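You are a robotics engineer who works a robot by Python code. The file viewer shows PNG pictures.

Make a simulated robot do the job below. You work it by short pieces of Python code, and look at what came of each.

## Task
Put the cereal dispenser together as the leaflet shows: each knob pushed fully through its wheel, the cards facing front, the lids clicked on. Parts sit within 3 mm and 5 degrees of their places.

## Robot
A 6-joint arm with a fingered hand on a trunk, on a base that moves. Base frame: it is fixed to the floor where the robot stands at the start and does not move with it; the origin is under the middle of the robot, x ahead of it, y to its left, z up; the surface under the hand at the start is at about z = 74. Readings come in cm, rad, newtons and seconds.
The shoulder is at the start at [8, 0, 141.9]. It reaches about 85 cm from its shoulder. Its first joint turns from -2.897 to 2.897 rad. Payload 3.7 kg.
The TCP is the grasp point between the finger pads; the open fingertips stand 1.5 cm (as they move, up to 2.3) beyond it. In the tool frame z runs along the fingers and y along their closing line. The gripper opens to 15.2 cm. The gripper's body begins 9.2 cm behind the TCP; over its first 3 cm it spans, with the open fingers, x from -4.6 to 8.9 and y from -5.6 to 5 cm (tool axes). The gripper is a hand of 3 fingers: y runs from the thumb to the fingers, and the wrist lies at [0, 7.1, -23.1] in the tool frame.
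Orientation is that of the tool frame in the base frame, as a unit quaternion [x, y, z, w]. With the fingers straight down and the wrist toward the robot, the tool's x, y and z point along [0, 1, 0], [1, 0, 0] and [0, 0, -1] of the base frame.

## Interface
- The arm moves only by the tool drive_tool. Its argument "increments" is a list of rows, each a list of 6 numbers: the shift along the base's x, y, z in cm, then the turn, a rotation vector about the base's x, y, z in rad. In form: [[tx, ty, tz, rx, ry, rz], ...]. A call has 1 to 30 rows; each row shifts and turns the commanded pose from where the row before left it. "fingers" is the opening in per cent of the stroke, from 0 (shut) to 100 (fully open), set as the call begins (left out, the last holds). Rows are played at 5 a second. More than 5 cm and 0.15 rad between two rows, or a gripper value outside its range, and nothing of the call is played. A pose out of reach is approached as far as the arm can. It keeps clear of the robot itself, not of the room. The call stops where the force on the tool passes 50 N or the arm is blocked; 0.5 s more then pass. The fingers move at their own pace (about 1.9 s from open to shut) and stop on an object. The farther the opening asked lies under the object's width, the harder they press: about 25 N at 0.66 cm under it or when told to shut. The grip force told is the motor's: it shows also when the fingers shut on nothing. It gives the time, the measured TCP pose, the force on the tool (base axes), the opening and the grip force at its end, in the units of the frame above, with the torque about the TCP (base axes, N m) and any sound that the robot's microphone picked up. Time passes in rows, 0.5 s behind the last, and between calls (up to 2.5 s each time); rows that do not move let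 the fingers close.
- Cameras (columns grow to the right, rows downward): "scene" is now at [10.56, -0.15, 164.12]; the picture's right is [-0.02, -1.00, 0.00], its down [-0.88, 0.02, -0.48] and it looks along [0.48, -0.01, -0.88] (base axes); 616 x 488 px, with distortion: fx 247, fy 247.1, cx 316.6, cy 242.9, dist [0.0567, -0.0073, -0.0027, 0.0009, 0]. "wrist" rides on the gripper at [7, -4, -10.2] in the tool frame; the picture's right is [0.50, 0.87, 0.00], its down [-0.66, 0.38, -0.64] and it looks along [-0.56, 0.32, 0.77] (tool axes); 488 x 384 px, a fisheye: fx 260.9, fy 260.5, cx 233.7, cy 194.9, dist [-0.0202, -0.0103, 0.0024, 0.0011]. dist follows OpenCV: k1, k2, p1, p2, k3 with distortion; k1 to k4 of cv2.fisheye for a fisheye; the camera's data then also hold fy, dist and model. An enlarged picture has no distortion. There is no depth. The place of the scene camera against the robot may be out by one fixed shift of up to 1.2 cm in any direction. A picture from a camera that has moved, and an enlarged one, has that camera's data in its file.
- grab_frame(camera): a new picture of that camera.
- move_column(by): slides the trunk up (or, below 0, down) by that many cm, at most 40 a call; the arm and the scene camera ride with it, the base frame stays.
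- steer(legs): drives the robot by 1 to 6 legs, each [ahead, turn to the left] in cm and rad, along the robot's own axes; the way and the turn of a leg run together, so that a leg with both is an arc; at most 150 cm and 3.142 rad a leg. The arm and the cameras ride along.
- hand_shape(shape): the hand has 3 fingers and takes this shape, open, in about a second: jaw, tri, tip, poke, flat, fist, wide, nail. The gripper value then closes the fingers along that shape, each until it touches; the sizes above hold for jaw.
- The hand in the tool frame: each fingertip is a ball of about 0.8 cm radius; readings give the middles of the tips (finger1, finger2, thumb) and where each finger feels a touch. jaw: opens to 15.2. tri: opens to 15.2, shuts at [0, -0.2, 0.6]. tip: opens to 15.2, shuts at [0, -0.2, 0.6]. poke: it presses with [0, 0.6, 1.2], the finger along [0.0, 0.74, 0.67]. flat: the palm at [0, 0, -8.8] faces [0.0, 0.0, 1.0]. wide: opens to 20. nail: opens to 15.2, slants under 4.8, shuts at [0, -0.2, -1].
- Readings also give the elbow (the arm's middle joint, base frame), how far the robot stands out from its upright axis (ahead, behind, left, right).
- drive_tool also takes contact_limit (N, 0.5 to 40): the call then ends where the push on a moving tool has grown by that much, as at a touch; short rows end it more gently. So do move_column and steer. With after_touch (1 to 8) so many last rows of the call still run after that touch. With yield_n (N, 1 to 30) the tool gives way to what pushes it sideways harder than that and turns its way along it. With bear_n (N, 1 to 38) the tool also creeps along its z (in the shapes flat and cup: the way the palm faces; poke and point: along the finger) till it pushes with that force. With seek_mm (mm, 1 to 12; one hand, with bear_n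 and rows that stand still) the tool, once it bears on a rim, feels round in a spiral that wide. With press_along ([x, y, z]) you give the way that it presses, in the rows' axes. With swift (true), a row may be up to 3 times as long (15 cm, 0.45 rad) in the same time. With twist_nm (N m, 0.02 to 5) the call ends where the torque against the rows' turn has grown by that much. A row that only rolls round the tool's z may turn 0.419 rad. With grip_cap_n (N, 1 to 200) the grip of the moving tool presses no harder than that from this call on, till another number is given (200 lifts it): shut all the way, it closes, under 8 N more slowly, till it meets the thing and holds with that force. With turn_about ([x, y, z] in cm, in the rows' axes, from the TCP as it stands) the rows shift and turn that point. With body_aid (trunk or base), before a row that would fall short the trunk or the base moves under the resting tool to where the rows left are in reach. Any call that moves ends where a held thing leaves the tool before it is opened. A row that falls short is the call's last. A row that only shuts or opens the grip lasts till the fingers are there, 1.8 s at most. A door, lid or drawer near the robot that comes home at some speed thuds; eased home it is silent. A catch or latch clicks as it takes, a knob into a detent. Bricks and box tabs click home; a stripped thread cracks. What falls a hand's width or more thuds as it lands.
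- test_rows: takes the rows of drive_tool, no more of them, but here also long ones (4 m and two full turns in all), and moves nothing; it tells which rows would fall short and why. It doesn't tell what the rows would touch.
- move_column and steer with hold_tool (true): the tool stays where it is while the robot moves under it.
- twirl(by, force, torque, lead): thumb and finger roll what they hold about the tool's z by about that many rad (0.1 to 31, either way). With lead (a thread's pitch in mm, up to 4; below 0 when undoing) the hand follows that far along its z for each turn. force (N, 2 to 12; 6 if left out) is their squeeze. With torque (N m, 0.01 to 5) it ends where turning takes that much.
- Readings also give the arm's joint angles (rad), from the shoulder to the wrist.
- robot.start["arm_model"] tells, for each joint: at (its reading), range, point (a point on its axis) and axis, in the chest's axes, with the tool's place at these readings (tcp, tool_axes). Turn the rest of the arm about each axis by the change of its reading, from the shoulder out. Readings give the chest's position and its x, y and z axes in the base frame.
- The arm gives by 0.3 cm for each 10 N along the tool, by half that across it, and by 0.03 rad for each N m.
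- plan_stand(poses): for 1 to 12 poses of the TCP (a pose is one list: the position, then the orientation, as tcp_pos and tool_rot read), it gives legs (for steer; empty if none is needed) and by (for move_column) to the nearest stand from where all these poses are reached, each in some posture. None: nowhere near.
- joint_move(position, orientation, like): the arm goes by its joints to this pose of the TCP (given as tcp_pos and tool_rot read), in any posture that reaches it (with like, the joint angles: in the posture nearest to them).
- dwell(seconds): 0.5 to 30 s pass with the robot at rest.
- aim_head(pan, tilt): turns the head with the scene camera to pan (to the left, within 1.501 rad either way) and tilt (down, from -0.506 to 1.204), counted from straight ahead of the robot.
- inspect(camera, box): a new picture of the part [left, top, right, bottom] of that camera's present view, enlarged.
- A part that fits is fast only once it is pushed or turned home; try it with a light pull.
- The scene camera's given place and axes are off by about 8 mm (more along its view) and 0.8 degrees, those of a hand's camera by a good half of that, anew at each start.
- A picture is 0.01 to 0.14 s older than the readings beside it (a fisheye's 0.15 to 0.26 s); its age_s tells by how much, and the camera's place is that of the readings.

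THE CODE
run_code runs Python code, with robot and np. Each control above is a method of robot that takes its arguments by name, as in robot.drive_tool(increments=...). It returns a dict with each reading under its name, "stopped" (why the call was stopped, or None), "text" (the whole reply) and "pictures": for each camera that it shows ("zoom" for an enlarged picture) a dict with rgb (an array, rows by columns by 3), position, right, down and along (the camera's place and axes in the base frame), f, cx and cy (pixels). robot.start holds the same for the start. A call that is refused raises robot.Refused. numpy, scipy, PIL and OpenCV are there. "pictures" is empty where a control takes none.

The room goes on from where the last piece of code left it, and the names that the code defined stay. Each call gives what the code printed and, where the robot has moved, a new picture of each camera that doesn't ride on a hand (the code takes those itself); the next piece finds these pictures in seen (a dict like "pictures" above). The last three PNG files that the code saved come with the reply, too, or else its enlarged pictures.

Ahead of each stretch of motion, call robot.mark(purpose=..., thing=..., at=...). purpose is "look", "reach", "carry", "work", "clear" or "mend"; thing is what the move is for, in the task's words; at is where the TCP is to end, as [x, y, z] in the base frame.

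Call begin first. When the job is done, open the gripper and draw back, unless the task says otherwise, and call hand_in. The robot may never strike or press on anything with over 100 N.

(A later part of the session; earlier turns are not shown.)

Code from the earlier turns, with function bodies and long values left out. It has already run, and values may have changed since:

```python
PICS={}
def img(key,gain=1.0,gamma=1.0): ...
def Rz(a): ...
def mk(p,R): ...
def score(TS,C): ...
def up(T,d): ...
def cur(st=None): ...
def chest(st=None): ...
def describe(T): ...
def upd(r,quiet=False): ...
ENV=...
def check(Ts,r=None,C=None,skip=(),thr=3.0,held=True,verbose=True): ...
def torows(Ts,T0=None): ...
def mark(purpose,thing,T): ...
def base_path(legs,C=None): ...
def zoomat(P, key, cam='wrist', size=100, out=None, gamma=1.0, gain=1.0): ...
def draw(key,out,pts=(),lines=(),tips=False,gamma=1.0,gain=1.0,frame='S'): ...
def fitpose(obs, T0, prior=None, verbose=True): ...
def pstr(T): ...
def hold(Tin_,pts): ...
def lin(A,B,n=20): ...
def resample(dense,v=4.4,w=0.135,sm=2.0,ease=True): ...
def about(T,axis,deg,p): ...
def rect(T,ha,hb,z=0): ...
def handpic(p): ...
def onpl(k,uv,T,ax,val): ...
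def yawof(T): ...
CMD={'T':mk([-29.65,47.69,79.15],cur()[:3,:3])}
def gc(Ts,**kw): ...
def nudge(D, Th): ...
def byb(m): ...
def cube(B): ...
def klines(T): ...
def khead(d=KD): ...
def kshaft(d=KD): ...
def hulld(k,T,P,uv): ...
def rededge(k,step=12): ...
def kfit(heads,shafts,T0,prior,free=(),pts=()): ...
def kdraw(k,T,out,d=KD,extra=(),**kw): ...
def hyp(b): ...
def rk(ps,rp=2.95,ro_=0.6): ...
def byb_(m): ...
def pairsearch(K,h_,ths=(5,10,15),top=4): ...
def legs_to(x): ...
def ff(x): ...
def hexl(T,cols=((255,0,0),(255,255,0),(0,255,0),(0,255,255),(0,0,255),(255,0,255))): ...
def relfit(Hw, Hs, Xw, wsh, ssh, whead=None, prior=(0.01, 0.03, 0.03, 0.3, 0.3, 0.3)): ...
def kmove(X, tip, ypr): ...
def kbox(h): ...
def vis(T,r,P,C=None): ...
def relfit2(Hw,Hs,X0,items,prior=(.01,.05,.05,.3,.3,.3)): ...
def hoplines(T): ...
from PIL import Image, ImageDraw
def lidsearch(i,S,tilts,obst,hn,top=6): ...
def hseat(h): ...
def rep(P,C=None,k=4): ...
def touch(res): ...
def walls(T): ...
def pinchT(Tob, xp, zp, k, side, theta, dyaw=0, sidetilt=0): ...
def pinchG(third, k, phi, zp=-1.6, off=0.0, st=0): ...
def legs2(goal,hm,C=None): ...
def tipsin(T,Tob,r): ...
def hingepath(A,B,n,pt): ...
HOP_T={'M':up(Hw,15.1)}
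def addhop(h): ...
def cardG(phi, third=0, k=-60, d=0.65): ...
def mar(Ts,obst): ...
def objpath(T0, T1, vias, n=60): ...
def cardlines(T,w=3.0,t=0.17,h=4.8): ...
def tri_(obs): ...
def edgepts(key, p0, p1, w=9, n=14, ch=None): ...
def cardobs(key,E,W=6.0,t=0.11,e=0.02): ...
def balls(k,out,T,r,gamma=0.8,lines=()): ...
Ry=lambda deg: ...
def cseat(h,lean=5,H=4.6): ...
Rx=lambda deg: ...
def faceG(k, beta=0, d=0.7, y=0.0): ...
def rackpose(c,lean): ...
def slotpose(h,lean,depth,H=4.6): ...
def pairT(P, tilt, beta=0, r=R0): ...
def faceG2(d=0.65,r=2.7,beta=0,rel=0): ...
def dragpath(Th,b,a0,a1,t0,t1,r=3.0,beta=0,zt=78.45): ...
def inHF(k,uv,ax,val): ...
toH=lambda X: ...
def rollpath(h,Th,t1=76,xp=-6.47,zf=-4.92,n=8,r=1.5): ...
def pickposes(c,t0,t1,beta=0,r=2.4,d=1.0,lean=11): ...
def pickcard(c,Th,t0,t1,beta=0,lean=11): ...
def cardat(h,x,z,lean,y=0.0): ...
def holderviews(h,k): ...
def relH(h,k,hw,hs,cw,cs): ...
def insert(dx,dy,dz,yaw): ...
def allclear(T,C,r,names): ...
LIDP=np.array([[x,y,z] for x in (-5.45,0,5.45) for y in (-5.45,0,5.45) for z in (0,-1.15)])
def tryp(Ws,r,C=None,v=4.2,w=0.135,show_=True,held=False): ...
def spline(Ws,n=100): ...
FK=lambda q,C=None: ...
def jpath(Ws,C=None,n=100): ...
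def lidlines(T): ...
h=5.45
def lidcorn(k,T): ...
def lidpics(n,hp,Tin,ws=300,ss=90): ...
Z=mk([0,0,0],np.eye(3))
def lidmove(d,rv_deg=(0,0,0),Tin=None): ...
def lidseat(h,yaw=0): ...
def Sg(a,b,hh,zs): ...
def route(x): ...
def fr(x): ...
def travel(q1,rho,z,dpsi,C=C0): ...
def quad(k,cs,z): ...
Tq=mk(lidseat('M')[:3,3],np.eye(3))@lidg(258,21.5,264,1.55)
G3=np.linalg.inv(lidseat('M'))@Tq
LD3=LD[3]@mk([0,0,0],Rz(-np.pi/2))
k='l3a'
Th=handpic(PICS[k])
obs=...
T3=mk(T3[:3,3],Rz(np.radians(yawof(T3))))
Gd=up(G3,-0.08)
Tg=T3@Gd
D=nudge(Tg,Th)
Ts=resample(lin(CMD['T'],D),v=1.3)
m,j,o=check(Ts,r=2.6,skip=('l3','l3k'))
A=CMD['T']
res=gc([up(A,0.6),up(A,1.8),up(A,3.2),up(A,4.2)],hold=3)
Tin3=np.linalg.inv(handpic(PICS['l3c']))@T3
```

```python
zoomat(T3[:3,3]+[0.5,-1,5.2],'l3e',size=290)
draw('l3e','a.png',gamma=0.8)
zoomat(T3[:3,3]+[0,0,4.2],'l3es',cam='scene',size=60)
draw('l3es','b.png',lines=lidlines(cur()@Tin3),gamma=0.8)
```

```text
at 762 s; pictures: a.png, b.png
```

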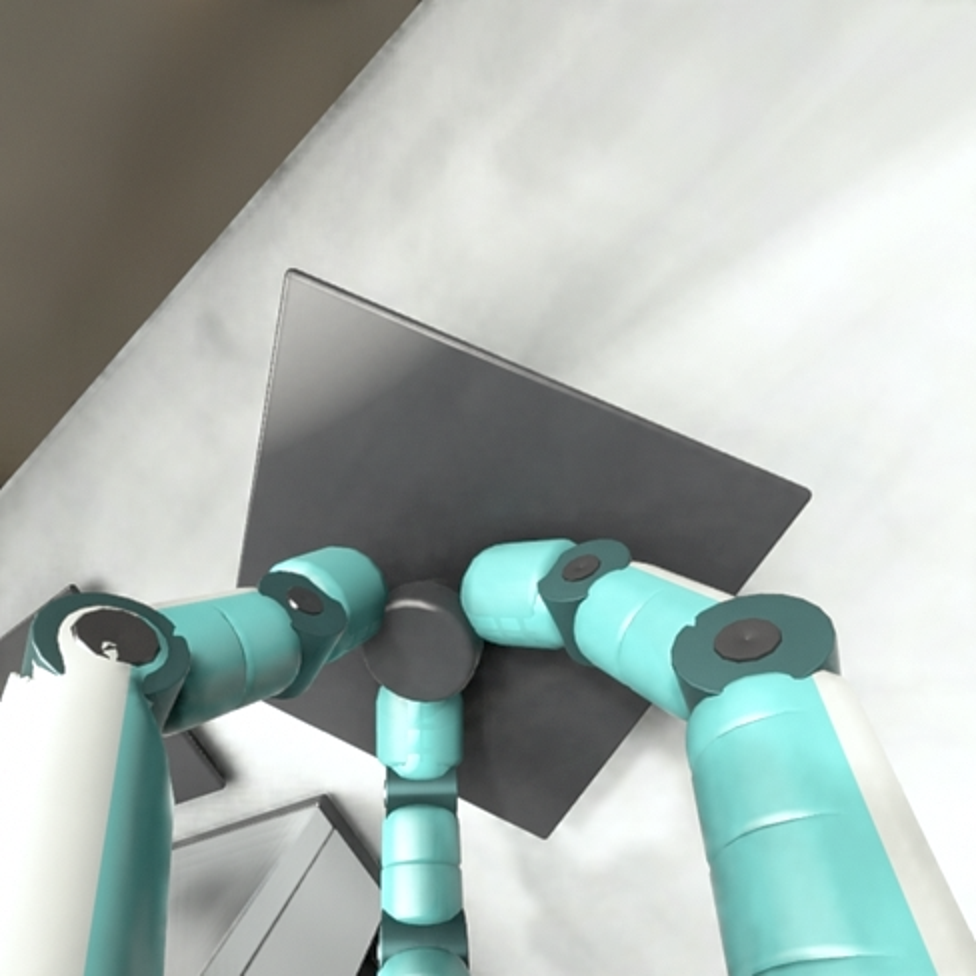

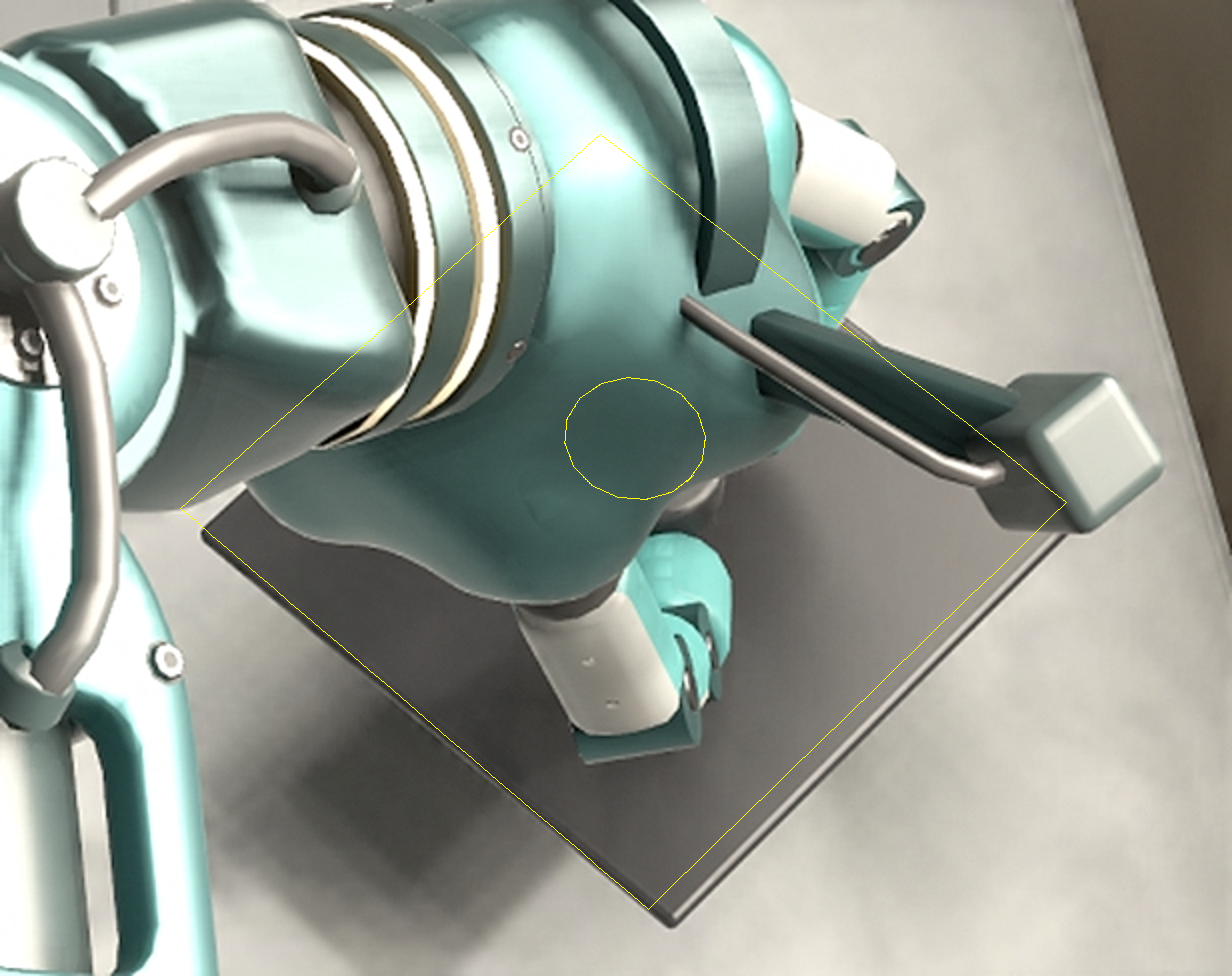

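```python
EL={'top':[[h,h,0],[h,-h,0]],'left':[[h,h,0],[-h,h,0]],'right':[[h,-h,0],[-h,-h,0]],'bot':[[-h,h,0],[-h,-h,0]]}
def lidobs(k,segs,out=None):
    obs=[];allp=[]
    for n,p0,p1,c in segs:
        P=edgepts(k,p0,p1,w=7,n=c); allp+=list(P)
        obs+=[(k,p,EL[n]) for p in P]
    if out:
        I=img(k,1,.8); D=ImageDraw.Draw(I)
        for p in allp: D.ellipse([p[0]-1.5,p[1]-1.5,p[0]+1.5,p[1]+1.5],fill=(255,0,0))
        I.save(out)
    return obs
o1=lidobs('l3e',[('top',(310,274),(795,483),10),('left',(240,575),(284,285),7),('right',(802,508),(744,587),4),('right',(640,717),(555,826),4),('bot',(535,833),(468,801),4),('bot',(368,752),(280,708),4)],'a.png')
o0=lidobs('l3c',[('top',(310,84),(935,359),10),('left',(220,470),(281,100),7),('right',(942,385),(868,478),4),('right',(742,648),(618,808),4),('bot',(595,814),(508,772),4),('bot',(380,706),(255,640),4)],'b.png')
Ta=fitpose(o0,T3,prior=[.3,.3,1,3,3,3]); Tb=fitpose(o1,up(T3,4.2),prior=[.3,.3,1,3,3,3])
Ia=np.linalg.inv(handpic(PICS['l3c']))@Ta; Ib=np.linalg.inv(handpic(PICS['l3e']))@Tb
print(pstr(np.linalg.inv(Ia)@Ib))
```

```text
fit p=[ 13.96 -32.21  75.45] yaw=-52.78 pitch=-0.04 roll=-0.11 res [1.3, 0.5, 0.4, 0.2, 0.1, 0.2, 0.3, 0.7, 0.8, 0.9, 0.0, 0.2, 0.4, 0.4, 0.4, 0.1, 0.2, 1.0, 1.0, 1.3, 1.2, 3.2, 3.2, 2.7, 2.3, 0.4, 0.2, 0.3, 0.2, 0.2, 0.3, 0.4, 0.3] sd deg [0.4  0.32 0.12] cm [0.02 0.01 0.02]
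fit p=[ 13.69 -32.4   79.57] yaw=-52.87 pitch=-1.49 roll=1.51 res [0.2, 0.1, 0.0, 0.2, 0.1, 0.0, 0.1, 0.0, 0.1, 0.2, 0.7, 0.8, 0.6, 0.1, 0.1, 0.3, 0.5, 0.0, 0.1, 0.1, 0.0, 0.1, 0.1, 0.2, 0.4, 0.0, 0.0, 0.0, 0.1, 0.2, 0.2, 0.3, 0.3] sd deg [0.51 0.43 0.16] cm [0.02 0.02 0.02]
p=[ 0.05  0.04 -0.01] yaw=-0.16 pitch=-1.47 roll=1.79
at 762 s; pictures: a.png, b.png
```

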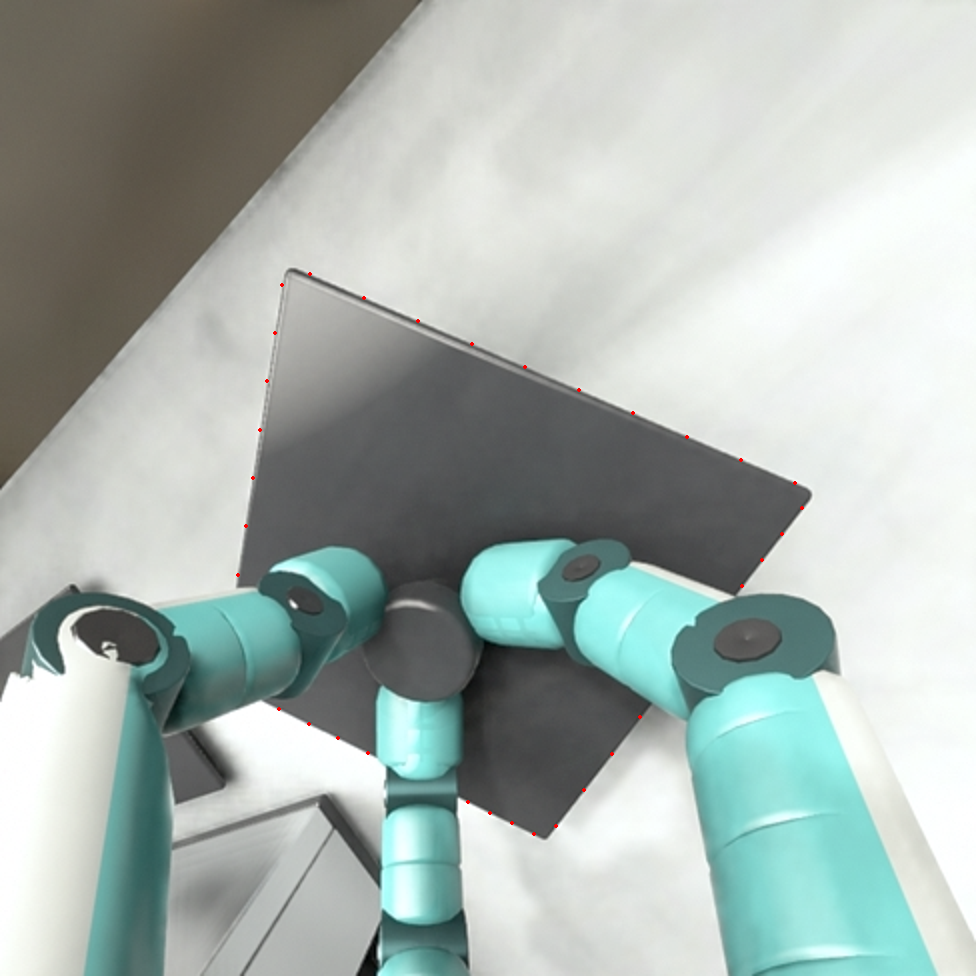

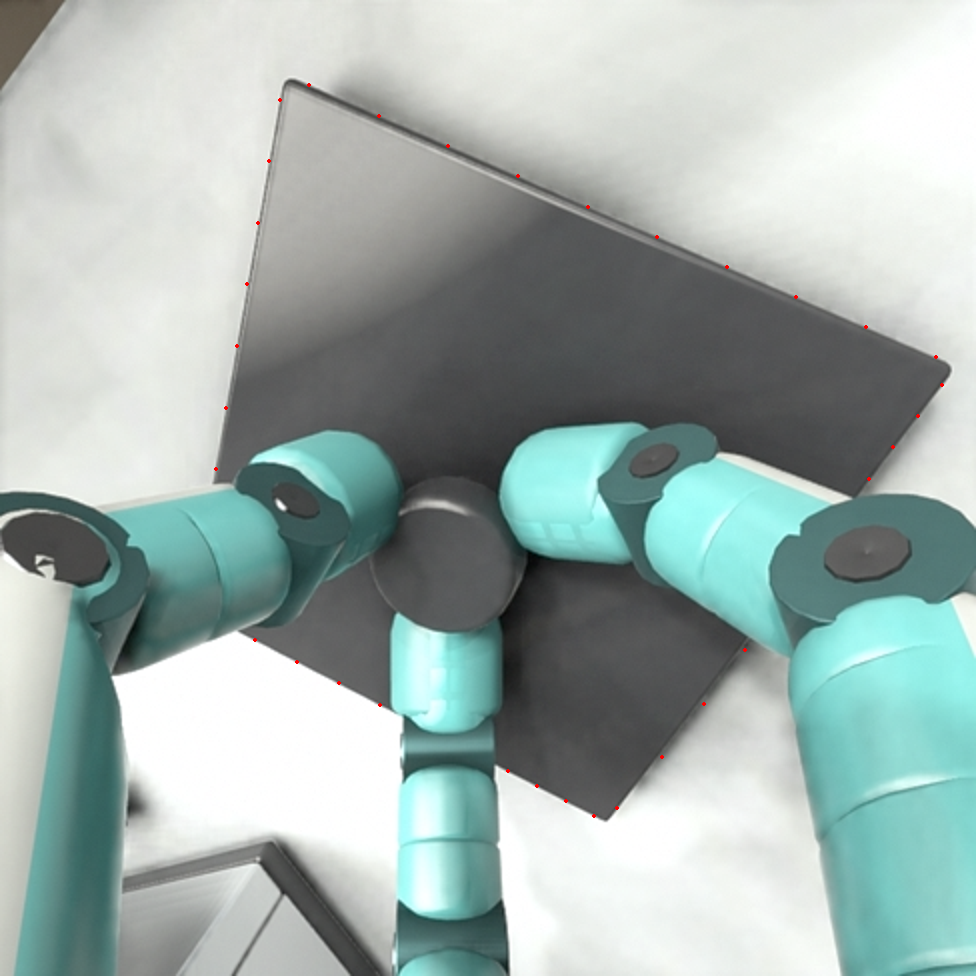

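```python
Tin3=Ib; hold(Tin3,LIDP); G3=np.linalg.inv(Tin3)
for n in ('l3','l3k'): ENV.pop(n,None)
Tq=lidseat('M')@G3; print(describe(Tq),[ (round(score(up(Tq,d),chest())[0],3)) for d in (0,1.5,3,5)],score(Tq,chest())[1])
def lidat(p,yaw): return mk(p,Rz(np.radians(yaw)))@G3
Ws=[CMD['T'],lidat([13.2,-32.5,92],-44),lidat([10,-30.5,106],-26),lidat([4.5,-22.5,114],-10),lidat([0.5,-12.5,115],-1.5)]
Ts,m,j,o=tryp(Ws,1.85,held=True)
check(Ts,r=1.85,thr=8)
```

```text
p=[ -0.32  -0.51 111.47] psi=-102.6 tilt=19.9 lean=-93 [np.float64(-0.078), np.float64(-0.077), np.float64(-0.079), np.float64(-0.088)] None
n=14 min margin 0.02 at 9 q=[-0.071  0.804  0.     2.024 -0.283 -1.799 -2.979] maxjump 0.17 end q=[-0.125  1.009  0.     1.515 -0.178 -1.492 -2.961] clear: {'TR*': (1.85, 'held', 8)}
   p=[ 13.71 -32.16  83.91] psi=-153.4 tilt=21.4 lean=-147 0.76 [-0.05  0.19  0.    1.65 -0.9  -1.24 -2.06]
   p=[ 13.3  -32.5   91.95] psi=-148.0 tilt=20.1 lean=-139 0.62 [-0.03  0.22  0.    1.94 -0.74 -1.39 -2.37]
   p=[ 12.23 -32.35  99.92] psi=-139.8 tilt=19.7 lean=-130 0.34 [-0.01  0.33  0.    2.15 -0.6  -1.57 -2.66]
   p=[ 10.1  -30.72 107.47] psi=-129.0 tilt=19.9 lean=-120 0.12 [-0.01  0.51  0.    2.23 -0.46 -1.75 -2.88]
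   p=[  6.78 -26.53 113.42] psi=-118.3 tilt=19.9 lean=-109 0.03 [-0.05  0.72  0.    2.13 -0.34 -1.83 -2.97]
   p=[  3.29 -20.09 116.56] psi=-109.9 tilt=19.9 lean=-101 0.03 [-0.09  0.88  0.    1.88 -0.24 -1.73 -2.97]
   p=[  0.86 -13.71 116.9 ] psi=-104.8 tilt=19.9 lean=-96 0.04 [-0.12  0.99  0.    1.58 -0.19 -1.53 -2.96]
   p=[  0.46 -12.57 116.87] psi=-103.9 tilt=19.9 lean=-95 0.04 [-0.13  1.01  0.    1.52 -0.18 -1.49 -2.96]
n=14 min margin 0.02 at 9 q=[-0.071  0.804  0.     2.024 -0.283 -1.799 -2.979] maxjump 0.17 end q=[-0.125  1.009  0.     1.515 -0.178 -1.492 -2.961] clear: {'table*': (6.58, 'held', 0), 'back*': (7.79, 'held', 2), 'sill*': (6.32, 'held', 1), 'top*': (7.56, 'held', 2), 'TR*': (1.85, 'held', 8), 'TR': (5.69, 'fing0', 13), 'TM*': (4.6, 'held', 13)}
at 762 s; pictures: none, as the robot has not moved
```

```python
C1=base_path([[1.6,0]])[-1]; T1_=C1@np.linalg.inv(chest())@CMD['T']
print([ (round(score(up(Tq,d),C1)[0],3)) for d in (0,1.5,3,5)],score(Tq,C1)[1])
Ws=[T1_,lidat([13.6,-31,92],-48),lidat([11.5,-29.5,106],-36),lidat([6,-22,114.3],-19),lidat([0.5,-11.5,115],-5)]
Ts,m,j,o=tryp(Ws,1.85,held=True,C=C1)
check(Ts,r=1.85,thr=8,C=C1)
```

```text
[np.float64(0.151), np.float64(0.144), np.float64(0.138), np.float64(0.132)] [-0.135  1.251  0.     0.687 -0.211 -0.914 -2.851]
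n=14 min margin 0.07 at 9 q=[-0.096  0.827  0.     2.003 -0.432 -1.819 -2.93 ] maxjump 0.16 end q=[-0.147  1.001  0.     1.538 -0.249 -1.516 -2.917] clear: {'TR*': (1.79, 'held', 8)}
   p=[ 13.89 -30.58  83.94] psi=-154.1 tilt=21.4 lean=-148 0.75 [-0.06  0.19  0.    1.65 -0.91 -1.25 -2.05]
   p=[ 13.61 -30.97  92.1 ] psi=-151.2 tilt=20.1 lean=-142 0.58 [-0.04  0.24  0.    1.92 -0.79 -1.43 -2.33]
   p=[ 13.03 -30.99 100.24] psi=-146.3 tilt=19.7 lean=-137 0.4 [-0.03  0.36  0.    2.11 -0.7  -1.61 -2.59]
   p=[ 11.37 -29.47 108.04] psi=-138.2 tilt=19.9 lean=-129 0.19 [-0.04  0.54  0.    2.19 -0.62 -1.78 -2.81]
   p=[  8.07 -25.28 114.13] psi=-127.4 tilt=19.9 lean=-118 0.08 [-0.07  0.75  0.    2.1  -0.5  -1.85 -2.92]
   p=[  4.12 -18.86 116.99] psi=-116.6 tilt=19.9 lean=-108 0.08 [-0.12  0.89  0.    1.87 -0.37 -1.75 -2.92]
   p=[  0.99 -12.67 116.96] psi=-108.8 tilt=19.9 lean=-100 0.09 [-0.14  0.98  0.    1.59 -0.27 -1.56 -2.92]
   p=[  0.46 -11.57 116.87] psi=-107.4 tilt=19.9 lean=-98 0.09 [-0.15  1.    0.    1.54 -0.25 -1.52 -2.92]
n=14 min margin 0.07 at 9 q=[-0.096  0.827  0.     2.003 -0.432 -1.819 -2.93 ] maxjump 0.16 end q=[-0.147  1.001  0.     1.538 -0.249 -1.516 -2.917] clear: {'table*': (6.61, 'held', 0), 'top': (6.63, 'fing1', 0), 'top*': (6.76, 'held', 1), 'back': (6.63, 'fing1', 0), 'back*': (6.6, 'held', 0), 'sill*': (6.13, 'held', 1), 'TR*': (1.79, 'held', 8), 'TR': (5.69, 'fing0', 13), 'TM*': (4.42, 'held', 13), 'TM': (7.71, 'fing2', 13)}
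at 762 s; pictures: none, as the robot has not moved
```

```python
mark('carry','lid',up(Tq,2.5))
res=upd(robot.steer(legs=[[1.6,0]])); CMD['T']=cur()
assert not res['stopped']
Ws=[CMD['T'],lidat([13.9,-31,92],-48),lidat([12.5,-30,106.5],-37),lidat([7,-22.5,114.8],-20),lidat([0.5,-11.5,115],-5)]
Ts,m,j,o=tryp(Ws,1.85,held=True,show_=False,v=3.8)
print([ (round(score(up(Tq,d),chest())[0],3)) for d in (0,1.5,3,5)])
assert m>0.04 and j<0.3 and all(v[0]>2 for v in o.values())
res=gc(Ts,hold=3); print(touch(res))
zoomat([-0.3,0,109.3],'l3f',size=250)
REF=sum([[(a,b,(255,0,0)) for a,b in [l[:2] for l in rect(HOP_T[x],5.25,5.25)]] for x in 'MR'],[])+[(a,b,(255,0,0)) for a,b in [l[:2] for l in rect(lidseat('L'),5.45,5.45)]]
draw('l3f','a.png',lines=lidlines(handpic(PICS['l3f'])@Tin3)+REF)
```

```text
t=763.5 p=[ 13.65 -32.25  81.33] psi=-155.0 tilt=21.8 lean=-150 F=[ 0.4 -0.8 -0.4] M=[ 0.03  0.01 -0.02] w=2.24 g=14.8 stop=stopped in leg 1: the robot was blocked (the scanner: something stands in the base's way); the commanded pose is now the measured one
   q [-0.068, 0.19, 0.0, 1.548, -0.956, -1.216, -1.946] base [ -2.7 -83.5 132.1] 83.0 tips [[1.64, 0.9, 0.64], [-1.58, 0.89, 0.58], [0.01, -1.76, 0.6]] ['touch: [[1.2, 0.59, 0.61], [-1.11, 0.82, 0.6], [-0.01, -1.33, 0.39]]', 'stops so far: 4', "stopped in leg 1: the robot was blocked (the scanner: something stands in the base's way); the commanded pose is now the measured one"]
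Traceback (most recent call last):
  File "code514", line 3, in <module>
    assert not res['stopped']
           ^^^^^^^^^^^^^^^^^^
AssertionError
at 764 s; pictures: scene
```

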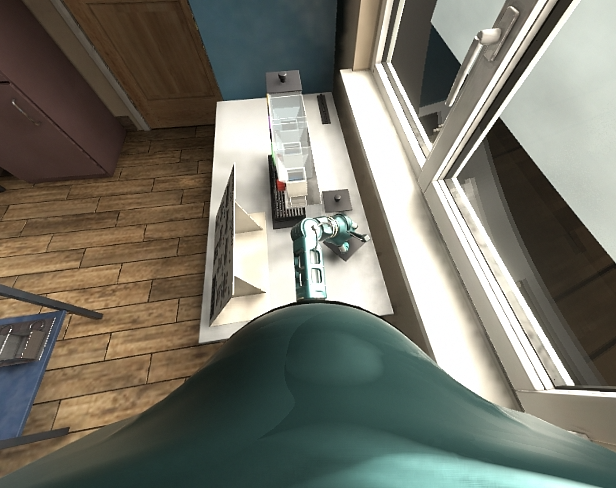

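```python
def seatM(tl): return about(lidseat('M'),[1,0,0],tl,lidseat('M')[:3,3])@G3
for tl in (0,0.7,1.0,1.3,1.6,2.0):
    T=seatM(tl); print(tl,describe(T),[round(score(up(T,d),chest())[0],3) for d in (-0.4,0,1.5,3)],score(T,chest())[1])
Ws=[CMD['T'],lidat([13.9,-32.3,92],-48),lidat([12.5,-30.5,106.5],-37),lidat([7,-22.5,114.8],-20),lidat([0.5,-11.5,115],-5)]
Ws[-1]=about(Ws[-1],[1,0,0],1.0,Ws[-1][:3,3])
Ts,m,j,o=tryp(Ws,1.85,held=True,show_=False,v=3.8)
for tl in (0,0.7,1.3):
    rows=torows([Ts[5],Ts[9],Ts[-1],up(seatM(tl),2.5),seatM(tl)],CMD['T'])
    print(tl,robot.test_rows(increments=rows)['text'])
```

```text
0 p=[ -0.32  -0.51 111.47] psi=-102.6 tilt=19.9 lean=-93 [np.float64(-0.079), np.float64(-0.078), np.float64(-0.077), np.float64(-0.079)] None
0.7 p=[ -0.32  -0.54 111.47] psi=-102.6 tilt=20.6 lean=-93 [np.float64(0.017), np.float64(0.018), np.float64(0.02), np.float64(0.018)] [-0.132  1.376  0.     0.392 -0.245 -0.736 -2.8  ]
1.0 p=[ -0.32  -0.55 111.47] psi=-102.6 tilt=20.9 lean=-93 [np.float64(0.028), np.float64(0.029), np.float64(0.031), np.float64(0.029)] [-0.132  1.357  0.     0.433 -0.24  -0.752 -2.806]
1.3 p=[ -0.32  -0.56 111.47] psi=-102.6 tilt=21.2 lean=-93 [np.float64(0.039), np.float64(0.04), np.float64(0.042), np.float64(0.04)] [-0.132  1.341  0.     0.466 -0.237 -0.764 -2.81 ]
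1.6 p=[ -0.32  -0.57 111.47] psi=-102.6 tilt=21.5 lean=-93 [np.float64(0.049), np.float64(0.05), np.float64(0.053), np.float64(0.051)] [-0.132  1.327  0.     0.496 -0.235 -0.774 -2.814]
2.0 p=[ -0.32  -0.58 111.47] psi=-102.6 tilt=21.9 lean=-93 [np.float64(0.063), np.float64(0.065), np.float64(0.067), np.float64(0.066)] [-0.132  1.311  0.     0.53  -0.233 -0.784 -2.817]
n=16 min margin 0.08 at 10 q=[-0.064  0.832  0.     1.986 -0.447 -1.811 -2.92 ] maxjump 0.14 end q=[-0.143  1.022  0.     1.468 -0.246 -1.451 -2.904] clear: {}
0 every row is in reach
fingertips at the last pose, as now bent (base frame): [[63.1, -7.8, 110.5], [60.3, -6.2, 110.7], [63.0, -4.8, 111.5]]
0.7 every row is in reach
fingertips at the last pose, as now bent (base frame): [[63.1, -7.8, 110.5], [60.3, -6.2, 110.7], [63.0, -4.8, 111.5]]
1.3 every row is in reach
fingertips at the last pose, as now bent (base frame): [[63.1, -7.8, 110.5], [60.3, -6.2, 110.7], [63.0, -4.8, 111.5]]
at 764 s; pictures: scene
```

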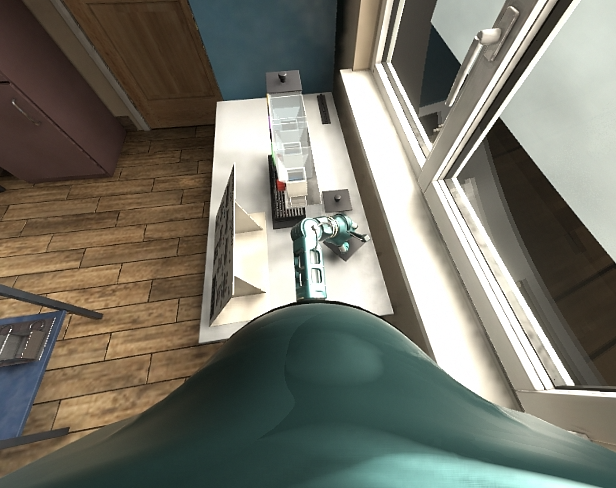

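```python
mark('carry','lid',up(seatM(1.4),2.5))
assert m>0.04 and j<0.3 and all(v[0]>2 for v in o.values())
res=gc(Ts,hold=3); print(touch(res))
zoomat([-0.3,-2,109.3],'l3f',size=290)
REF=sum([[(a,b,(255,0,0)) for a,b in [l[:2] for l in rect(HOP_T[x],5.25,5.25)]] for x in 'MR'],[])+[(a,b,(255,0,0)) for a,b in [l[:2] for l in rect(lidseat('L'),5.45,5.45)]]
draw('l3f','a.png',lines=lidlines(handpic(PICS['l3f'])@Tin3)+REF)
```

```text
t=767.4 p=[  0.61 -11.56 116.68] psi=-107.3 tilt=20.7 lean=-97 F=[ 0.6 -0.2 -0.8] M=[0.02 0.02 0.01] w=2.25 g=14.6 stop=None
   q [-0.14, 1.018, 0.0, 1.47, -0.239, -1.454, -2.902] base [ -2.7 -83.5 132.1] 83.0 tips [[1.62, 0.92, 0.49], [-1.58, 0.89, 0.58], [0.01, -1.76, 0.6]] ['mean force: [-0.19, 0.08, -0.74]', 'touch: [[1.25, 0.58, 0.46], [-1.1, 0.86, 0.62], [-0.04, -1.3, 0.37]]', "joints allow a turn about the tool's z of: [1.92, 0.0]", 'stops so far: 4']
   meas-cmd [ 0.15  0.02 -0.19] [-0.2   0.24  0.12]
 [[1.25, 0.58, 0.46], [-1.1, 0.86, 0.62], [-0.04, -1.3, 0.37]]
at 767 s; pictures: scene, a.png
```

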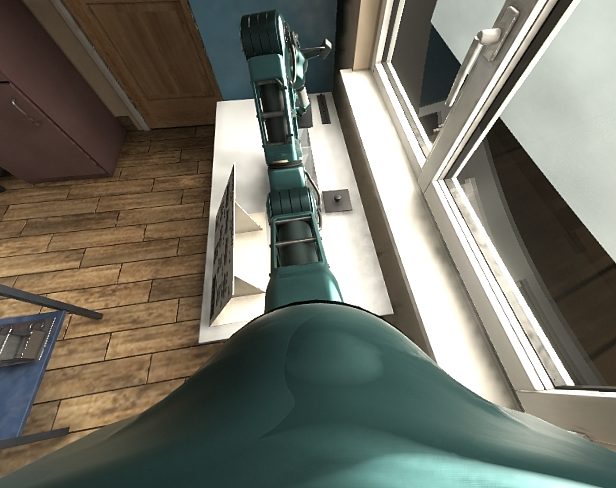

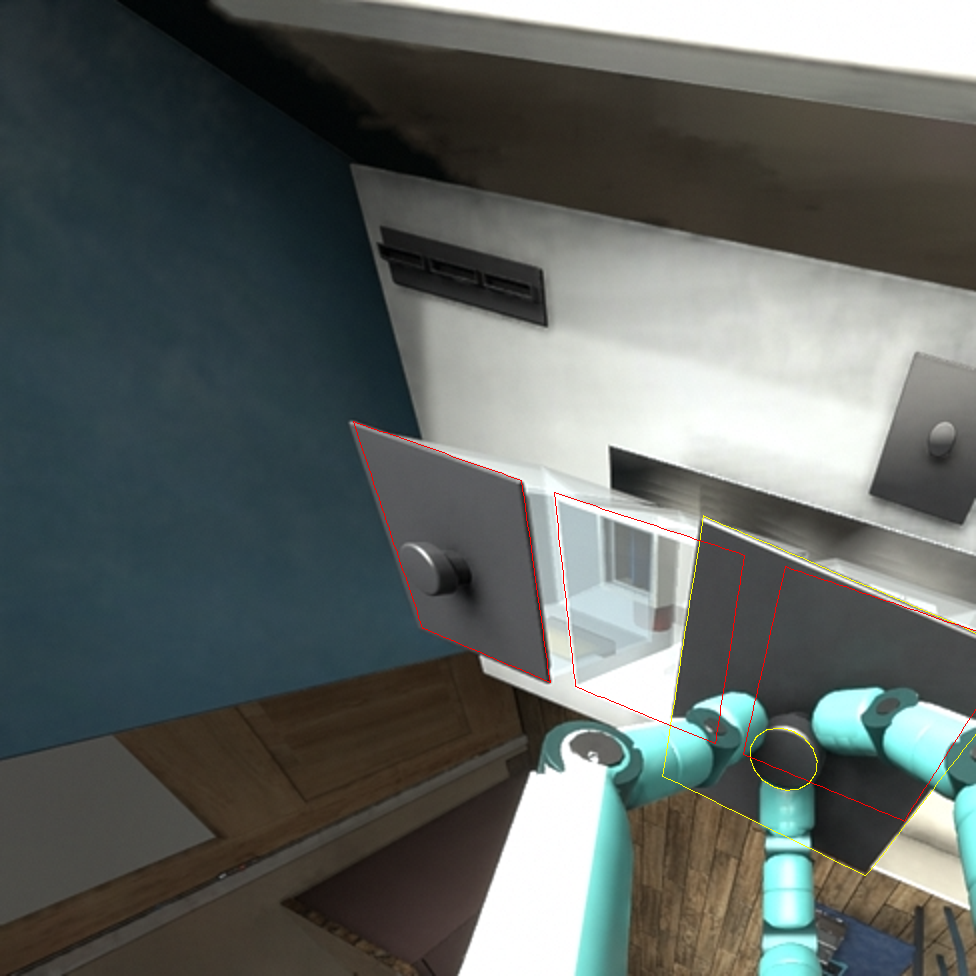

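```python
D=up(seatM(1.4),2.1); D[:2,3]+=[-0.05,0.1]
W=up(lin(CMD['T'],D,10)[6],0.55)
Ts,m,j,o=tryp([CMD['T'],W,D],1.85,held=True,show_=False,v=2.6)
assert m>0.02 and j<0.36 and all(v[0]>1.0 for v in o.values())
mark('carry','lid',D)
res=gc(Ts,hold=4); print(touch(res))
zoomat([-0.3,-0.4,110.3],'l3g',size=330)
draw('l3g','a.png',lines=lidlines(handpic(PICS['l3g'])@Tin3)+REF)
zoomat([2,-0.4,110.3],'l3gs',cam='scene',size=80)
draw('l3gs','b.png',lines=lidlines(cur()@Tin3)+REF)
print(pstr(handpic(PICS['l3g'])@Tin3),pstr(cur()@Tin3))
```

```text
n=6 min margin 0.04 at 5 q=[-0.133  1.38   0.     0.456 -0.232 -0.791 -2.818] maxjump 0.22 end q=[-0.133  1.38   0.     0.456 -0.232 -0.791 -2.818] clear: {'TR*': (1.78, 'held', 4), 'TM*': (0.99, 'held', 5), 'TM': (2.35, 'fing0', 5), 'TL*': (2.02, 'held', 5), 'lidL*': (1.74, 'held', 5)}
Traceback (most recent call last):
  File "code517", line 4, in <module>
    assert m>0.02 and j<0.36 and all(v[0]>1.0 for v in o.values())
           ^^^^^^^^^^^^^^^^^^^^^^^^^^^^^^^^^^^^^^^^^^^^^^^^^^^^^^^
AssertionError
at 767 s; pictures: none, as the robot has not moved
```

```python
mark('carry','lid',D)
res=gc(Ts,hold=4); print(touch(res))
zoomat([-0.3,-0.4,110.3],'l3g',size=330)
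draw('l3g','a.png',lines=lidlines(handpic(PICS['l3g'])@Tin3)+REF)
zoomat([2,-0.4,110.3],'l3gs',cam='scene',size=80)
draw('l3gs','b.png',lines=lidlines(cur()@Tin3)+REF)
print(pstr(handpic(PICS['l3g'])@Tin3),pstr(cur()@Tin3))
```

```text
t=769.9 p=[ -0.38  -0.48 113.55] psi=-102.6 tilt=21.2 lean=-93 F=[-0.1  0.2 -1.6] M=[0.02 0.04 0.01] w=2.25 g=14.9 stop=None
   q [-0.134, 1.375, 0.0, 0.466, -0.232, -0.798, -2.817] base [ -2.7 -83.5 132.1] 83.0 tips [[1.62, 0.92, 0.49], [-1.58, 0.89, 0.58], [0.01, -1.76, 0.6]] ['mean force: [0.09, 0.07, -0.95]', 'touch: [[1.2, 0.51, 0.56], [-1.14, 0.74, 0.56], [-0.06, -1.29, 0.36]]', "joints allow a turn about the tool's z of: [0.175, 0.0]", 'stops so far: 4']
   meas-cmd [-0.01 -0.02 -0.02] [-0.11  0.06 -0.03]
 [[1.2, 0.51, 0.56], [-1.14, 0.74, 0.56], [-0.06, -1.29, 0.36]]
p=[ -0.44  -0.39 111.65] yaw=-0.12 pitch=0.05 roll=1.17 p=[ -0.34  -0.36 111.68] yaw=-0.23 pitch=0.07 roll=1.29
at 770 s; pictures: scene, a.png, b.png
```

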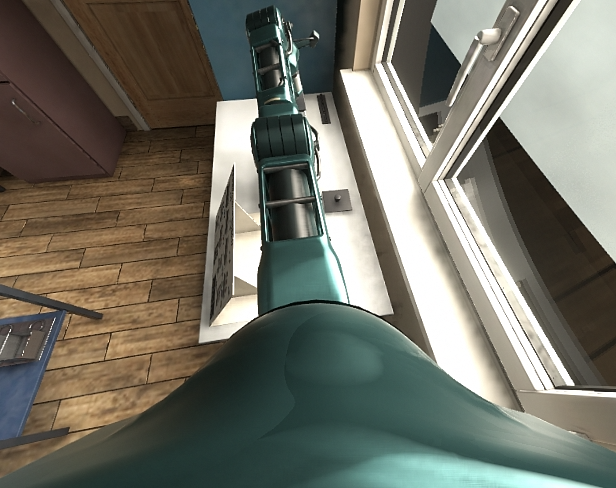

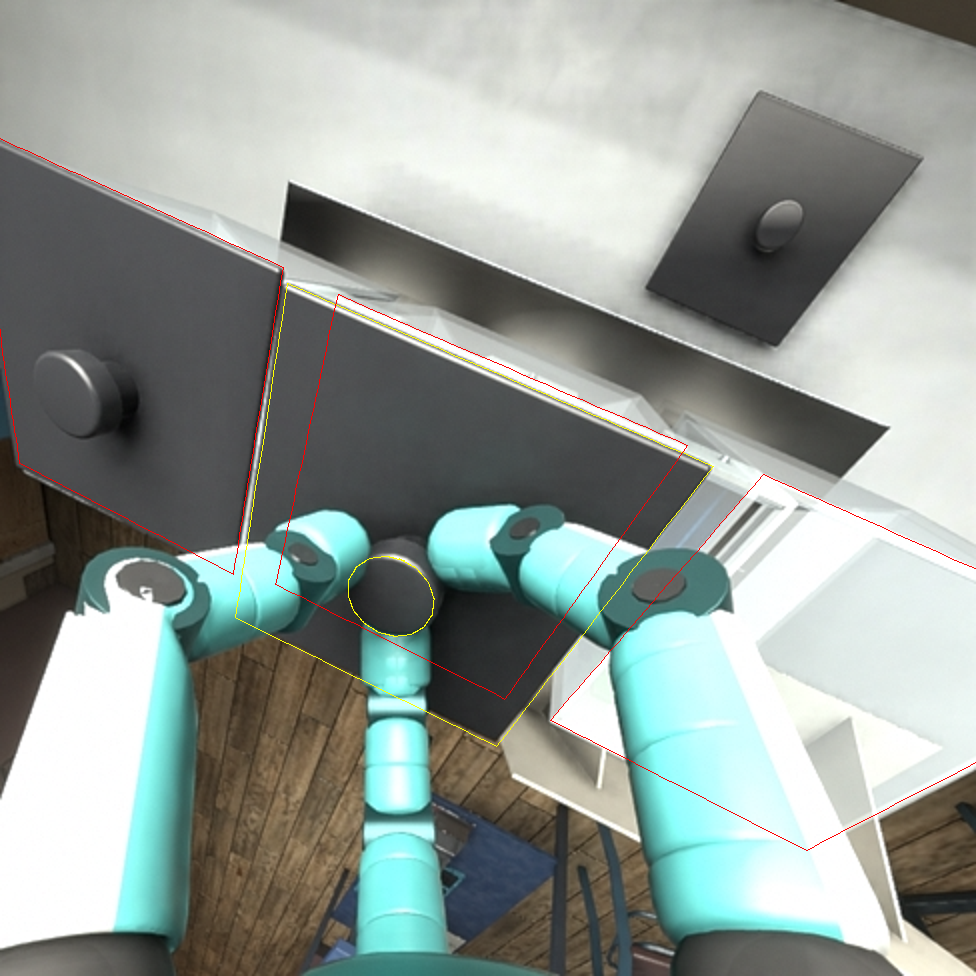

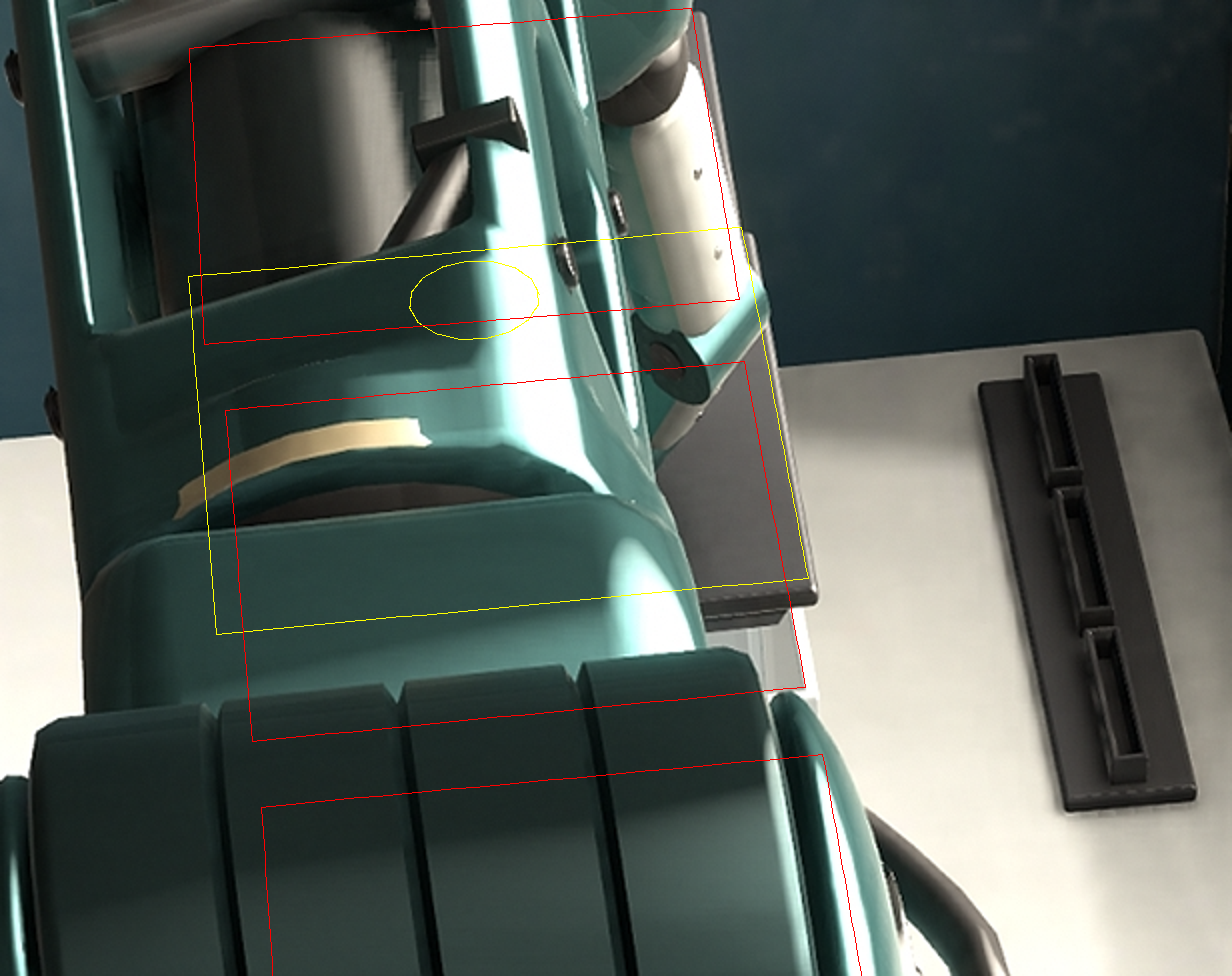

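```python
zoomat([1.5,-0.4,110.8],'l3h',size=235)
draw('l3h','a.png',gamma=1.0)
zoomat([5,-6,110.3],'l3hw',size=70); draw('l3hw','b.png',gamma=1.6)
zoomat([4.5,-5.5,110.3],'l3hs',cam='scene',size=42); draw('l3hs','c.png',gamma=1.1)
```

```text
at 770 s; pictures: a.png, b.png, c.png
```

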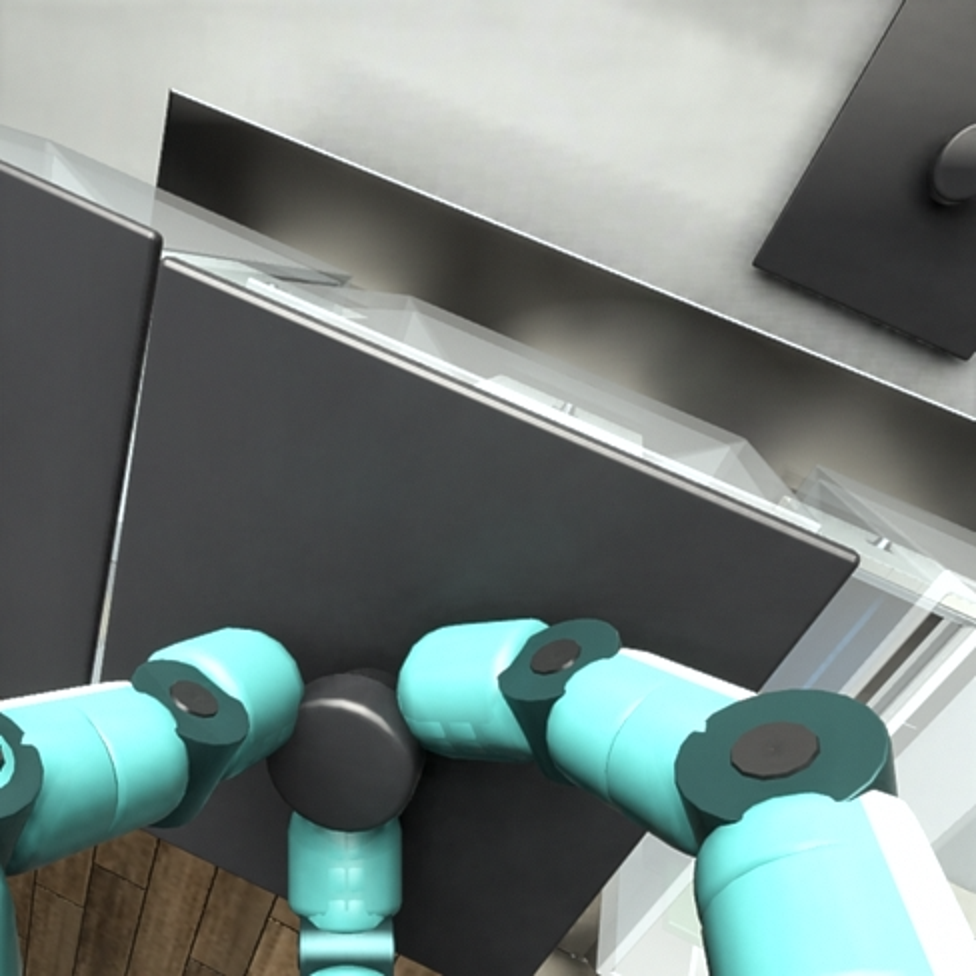

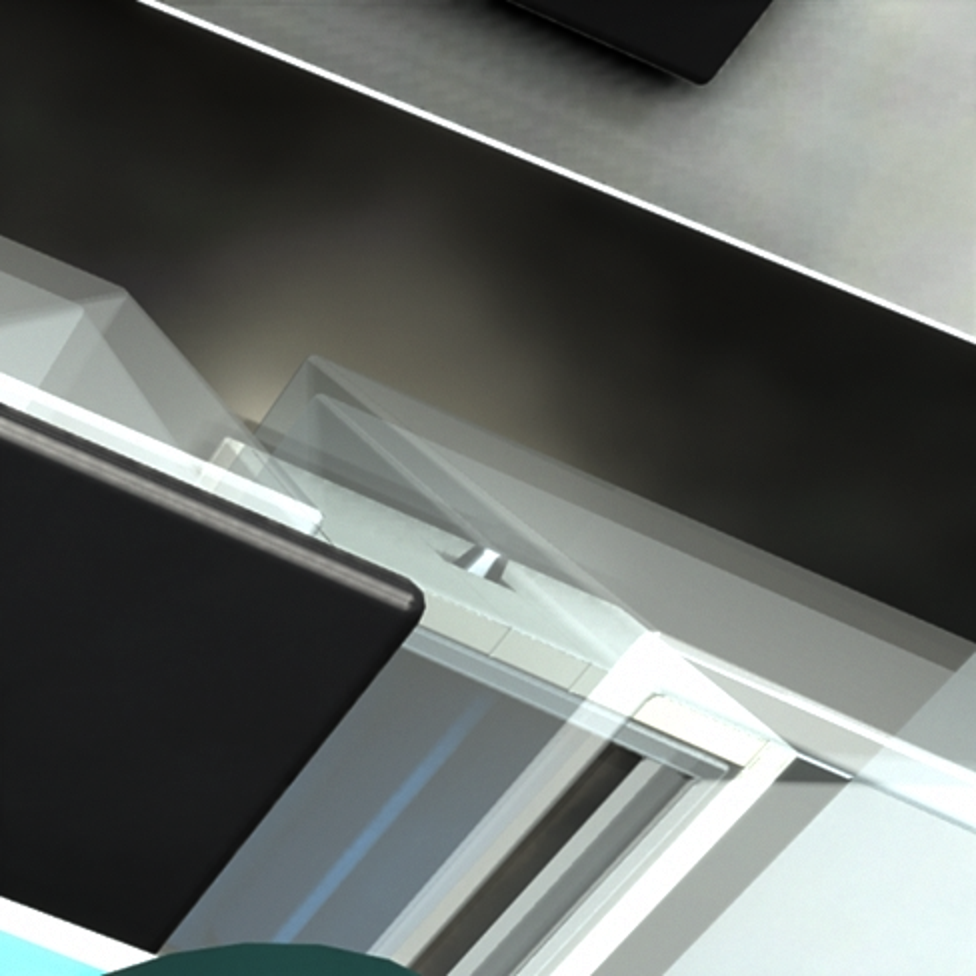

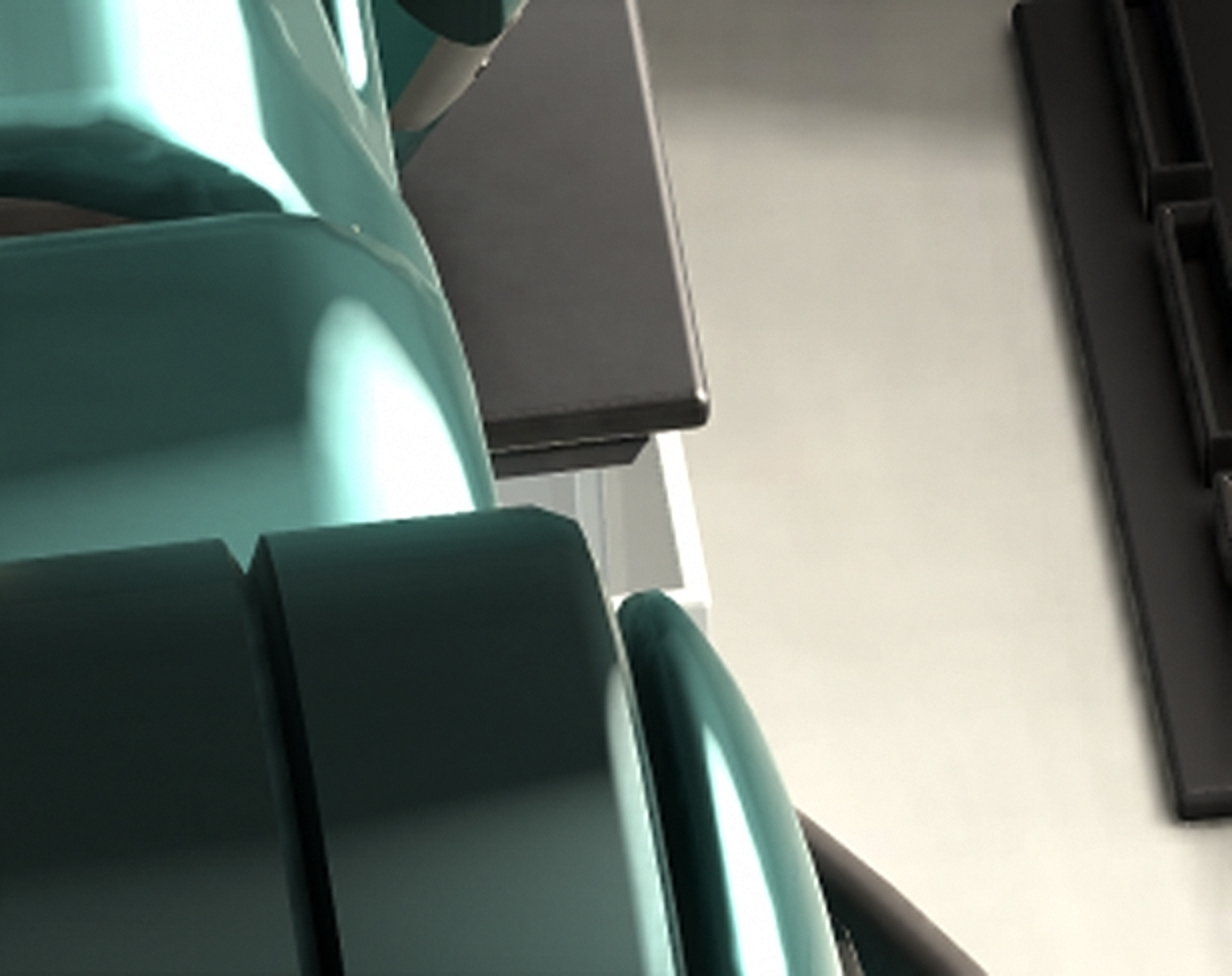

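```python
a1=tri_([('l3hs',(711,398)),('l3hw',(430,594))]); a2=tri_([('l3hs',(711,602)),('l3hw',(325,516))]); print(a1,a2,a1[0]-a2[0])
Tl=handpic(PICS['l3h'])@Tin3; print(pstr(Tl))
print('lid rl',onpl('l3h',(165,253),Tl,2,0),'lid rr',onpl('l3h',(862,556),Tl,2,0))
for z in (109.15,109.3): print('M rl',onpl('l3h',(250,278),Z,2,z),'M rr',onpl('l3h',(821,522),Z,2,z),'R rl',onpl('l3h',(947,569),Z,2,z),'lidL rr',onpl('l3h',(163,236),Z,2,z+0.32))
print([(Tl@[*onpl('l3h',u,Tl,2,0),1])[:3].round(2) for u in ((165,253),(862,556))])
```

```text
(array([  5.13,  -5.91, 111.37]), [0.16, 0.16]) (array([  5.04,  -5.82, 109.16]), [0.15, 0.15]) [ 0.09 -0.09  2.21]
p=[ -0.44  -0.39 111.65] yaw=-0.12 pitch=0.05 roll=1.17
lid rl [5.48 5.52 0.  ] lid rr [ 5.43 -5.43  0.  ]
M rl [  4.92   4.86 109.15] M rr [  4.93  -5.74 109.15] R rl [  5.01  -7.81 109.15] lidL rr [  5.02   6.45 109.47]
M rl [  4.94   4.79 109.3 ] M rr [  4.94  -5.7  109.3 ] R rl [  5.03  -7.75 109.3 ] lidL rr [  5.04   6.37 109.62]
[array([  5.06,   5.12, 111.76]), array([  4.98,  -5.83, 111.54])]
at 770 s; pictures: none, as the robot has not moved
```

```python
c0=(cur()@Tin3)[:3,3].copy()
D1=lidmove([0.12,-0.1,-0.9],(-0.4,0,0.3)); D2=up(D1,-1.45)
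print(score(D1,chest())[0],score(D2,chest())[0])
mark('carry','lid',D2)
res=gc(resample(lin(CMD['T'],D1),v=0.45,ease=False)+resample(lin(D1,D2),v=0.2,ease=False),hold=3,contact_limit=3); print(touch(res))
print('moved',((cur()@Tin3)[:3,3]-c0).round(2),pstr(cur()@Tin3))
zoomat([-0.3,-0.4,109.6],'l3i',size=330)
draw('l3i','a.png',lines=lidlines(handpic(PICS['l3i'])@Tin3)+REF)
zoomat([4.5,-3.5,110.3],'l3is',cam='scene',size=60); draw('l3is','b.png',gamma=1.0)
```

```text
0.034056314918729666 0.03148955709757715
t=772.8 p=[ -0.26  -0.51 111.65] psi=-102.1 tilt=20.6 lean=-92 F=[0.  1.3 0.8] M=[-0.02  0.04  0.  ] w=2.24 g=15.0 stop=stopped in row 12: the force on the tool changed by as much as was asked; the commanded pose now lies on the row's line, as far along as the tool got
   q [-0.127, 1.36, 0.0, 0.433, -0.222, -0.759, -2.824] base [ -2.7 -83.5 132.1] 83.0 tips [[1.62, 0.92, 0.49], [-1.62, 0.84, 0.54], [0.01, -1.76, 0.6]] ['touch: [[1.21, 0.58, 0.44], [-1.11, 0.72, 0.55], [0.02, -1.27, 0.4]]', "joints allow a turn about the tool's z of: [0.175, 0.0]", 'heard: snap', 'stops so far: 4', "stopped in row 12: the force on the tool changed by as much as was asked; the commanded pose now lies on the row's line, as far along as the tool got"]
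   meas-cmd [-0.02  0.04  0.43] [-0.31  0.29  0.21]
 [[1.21, 0.58, 0.44], [-1.11, 0.72, 0.55], [0.02, -1.27, 0.4]]
moved [ 0.1  -0.05 -1.9 ] p=[ -0.24  -0.41 109.78] yaw=0.31 pitch=0.29 roll=0.69
at 773 s; pictures: scene, a.png, b.png
```

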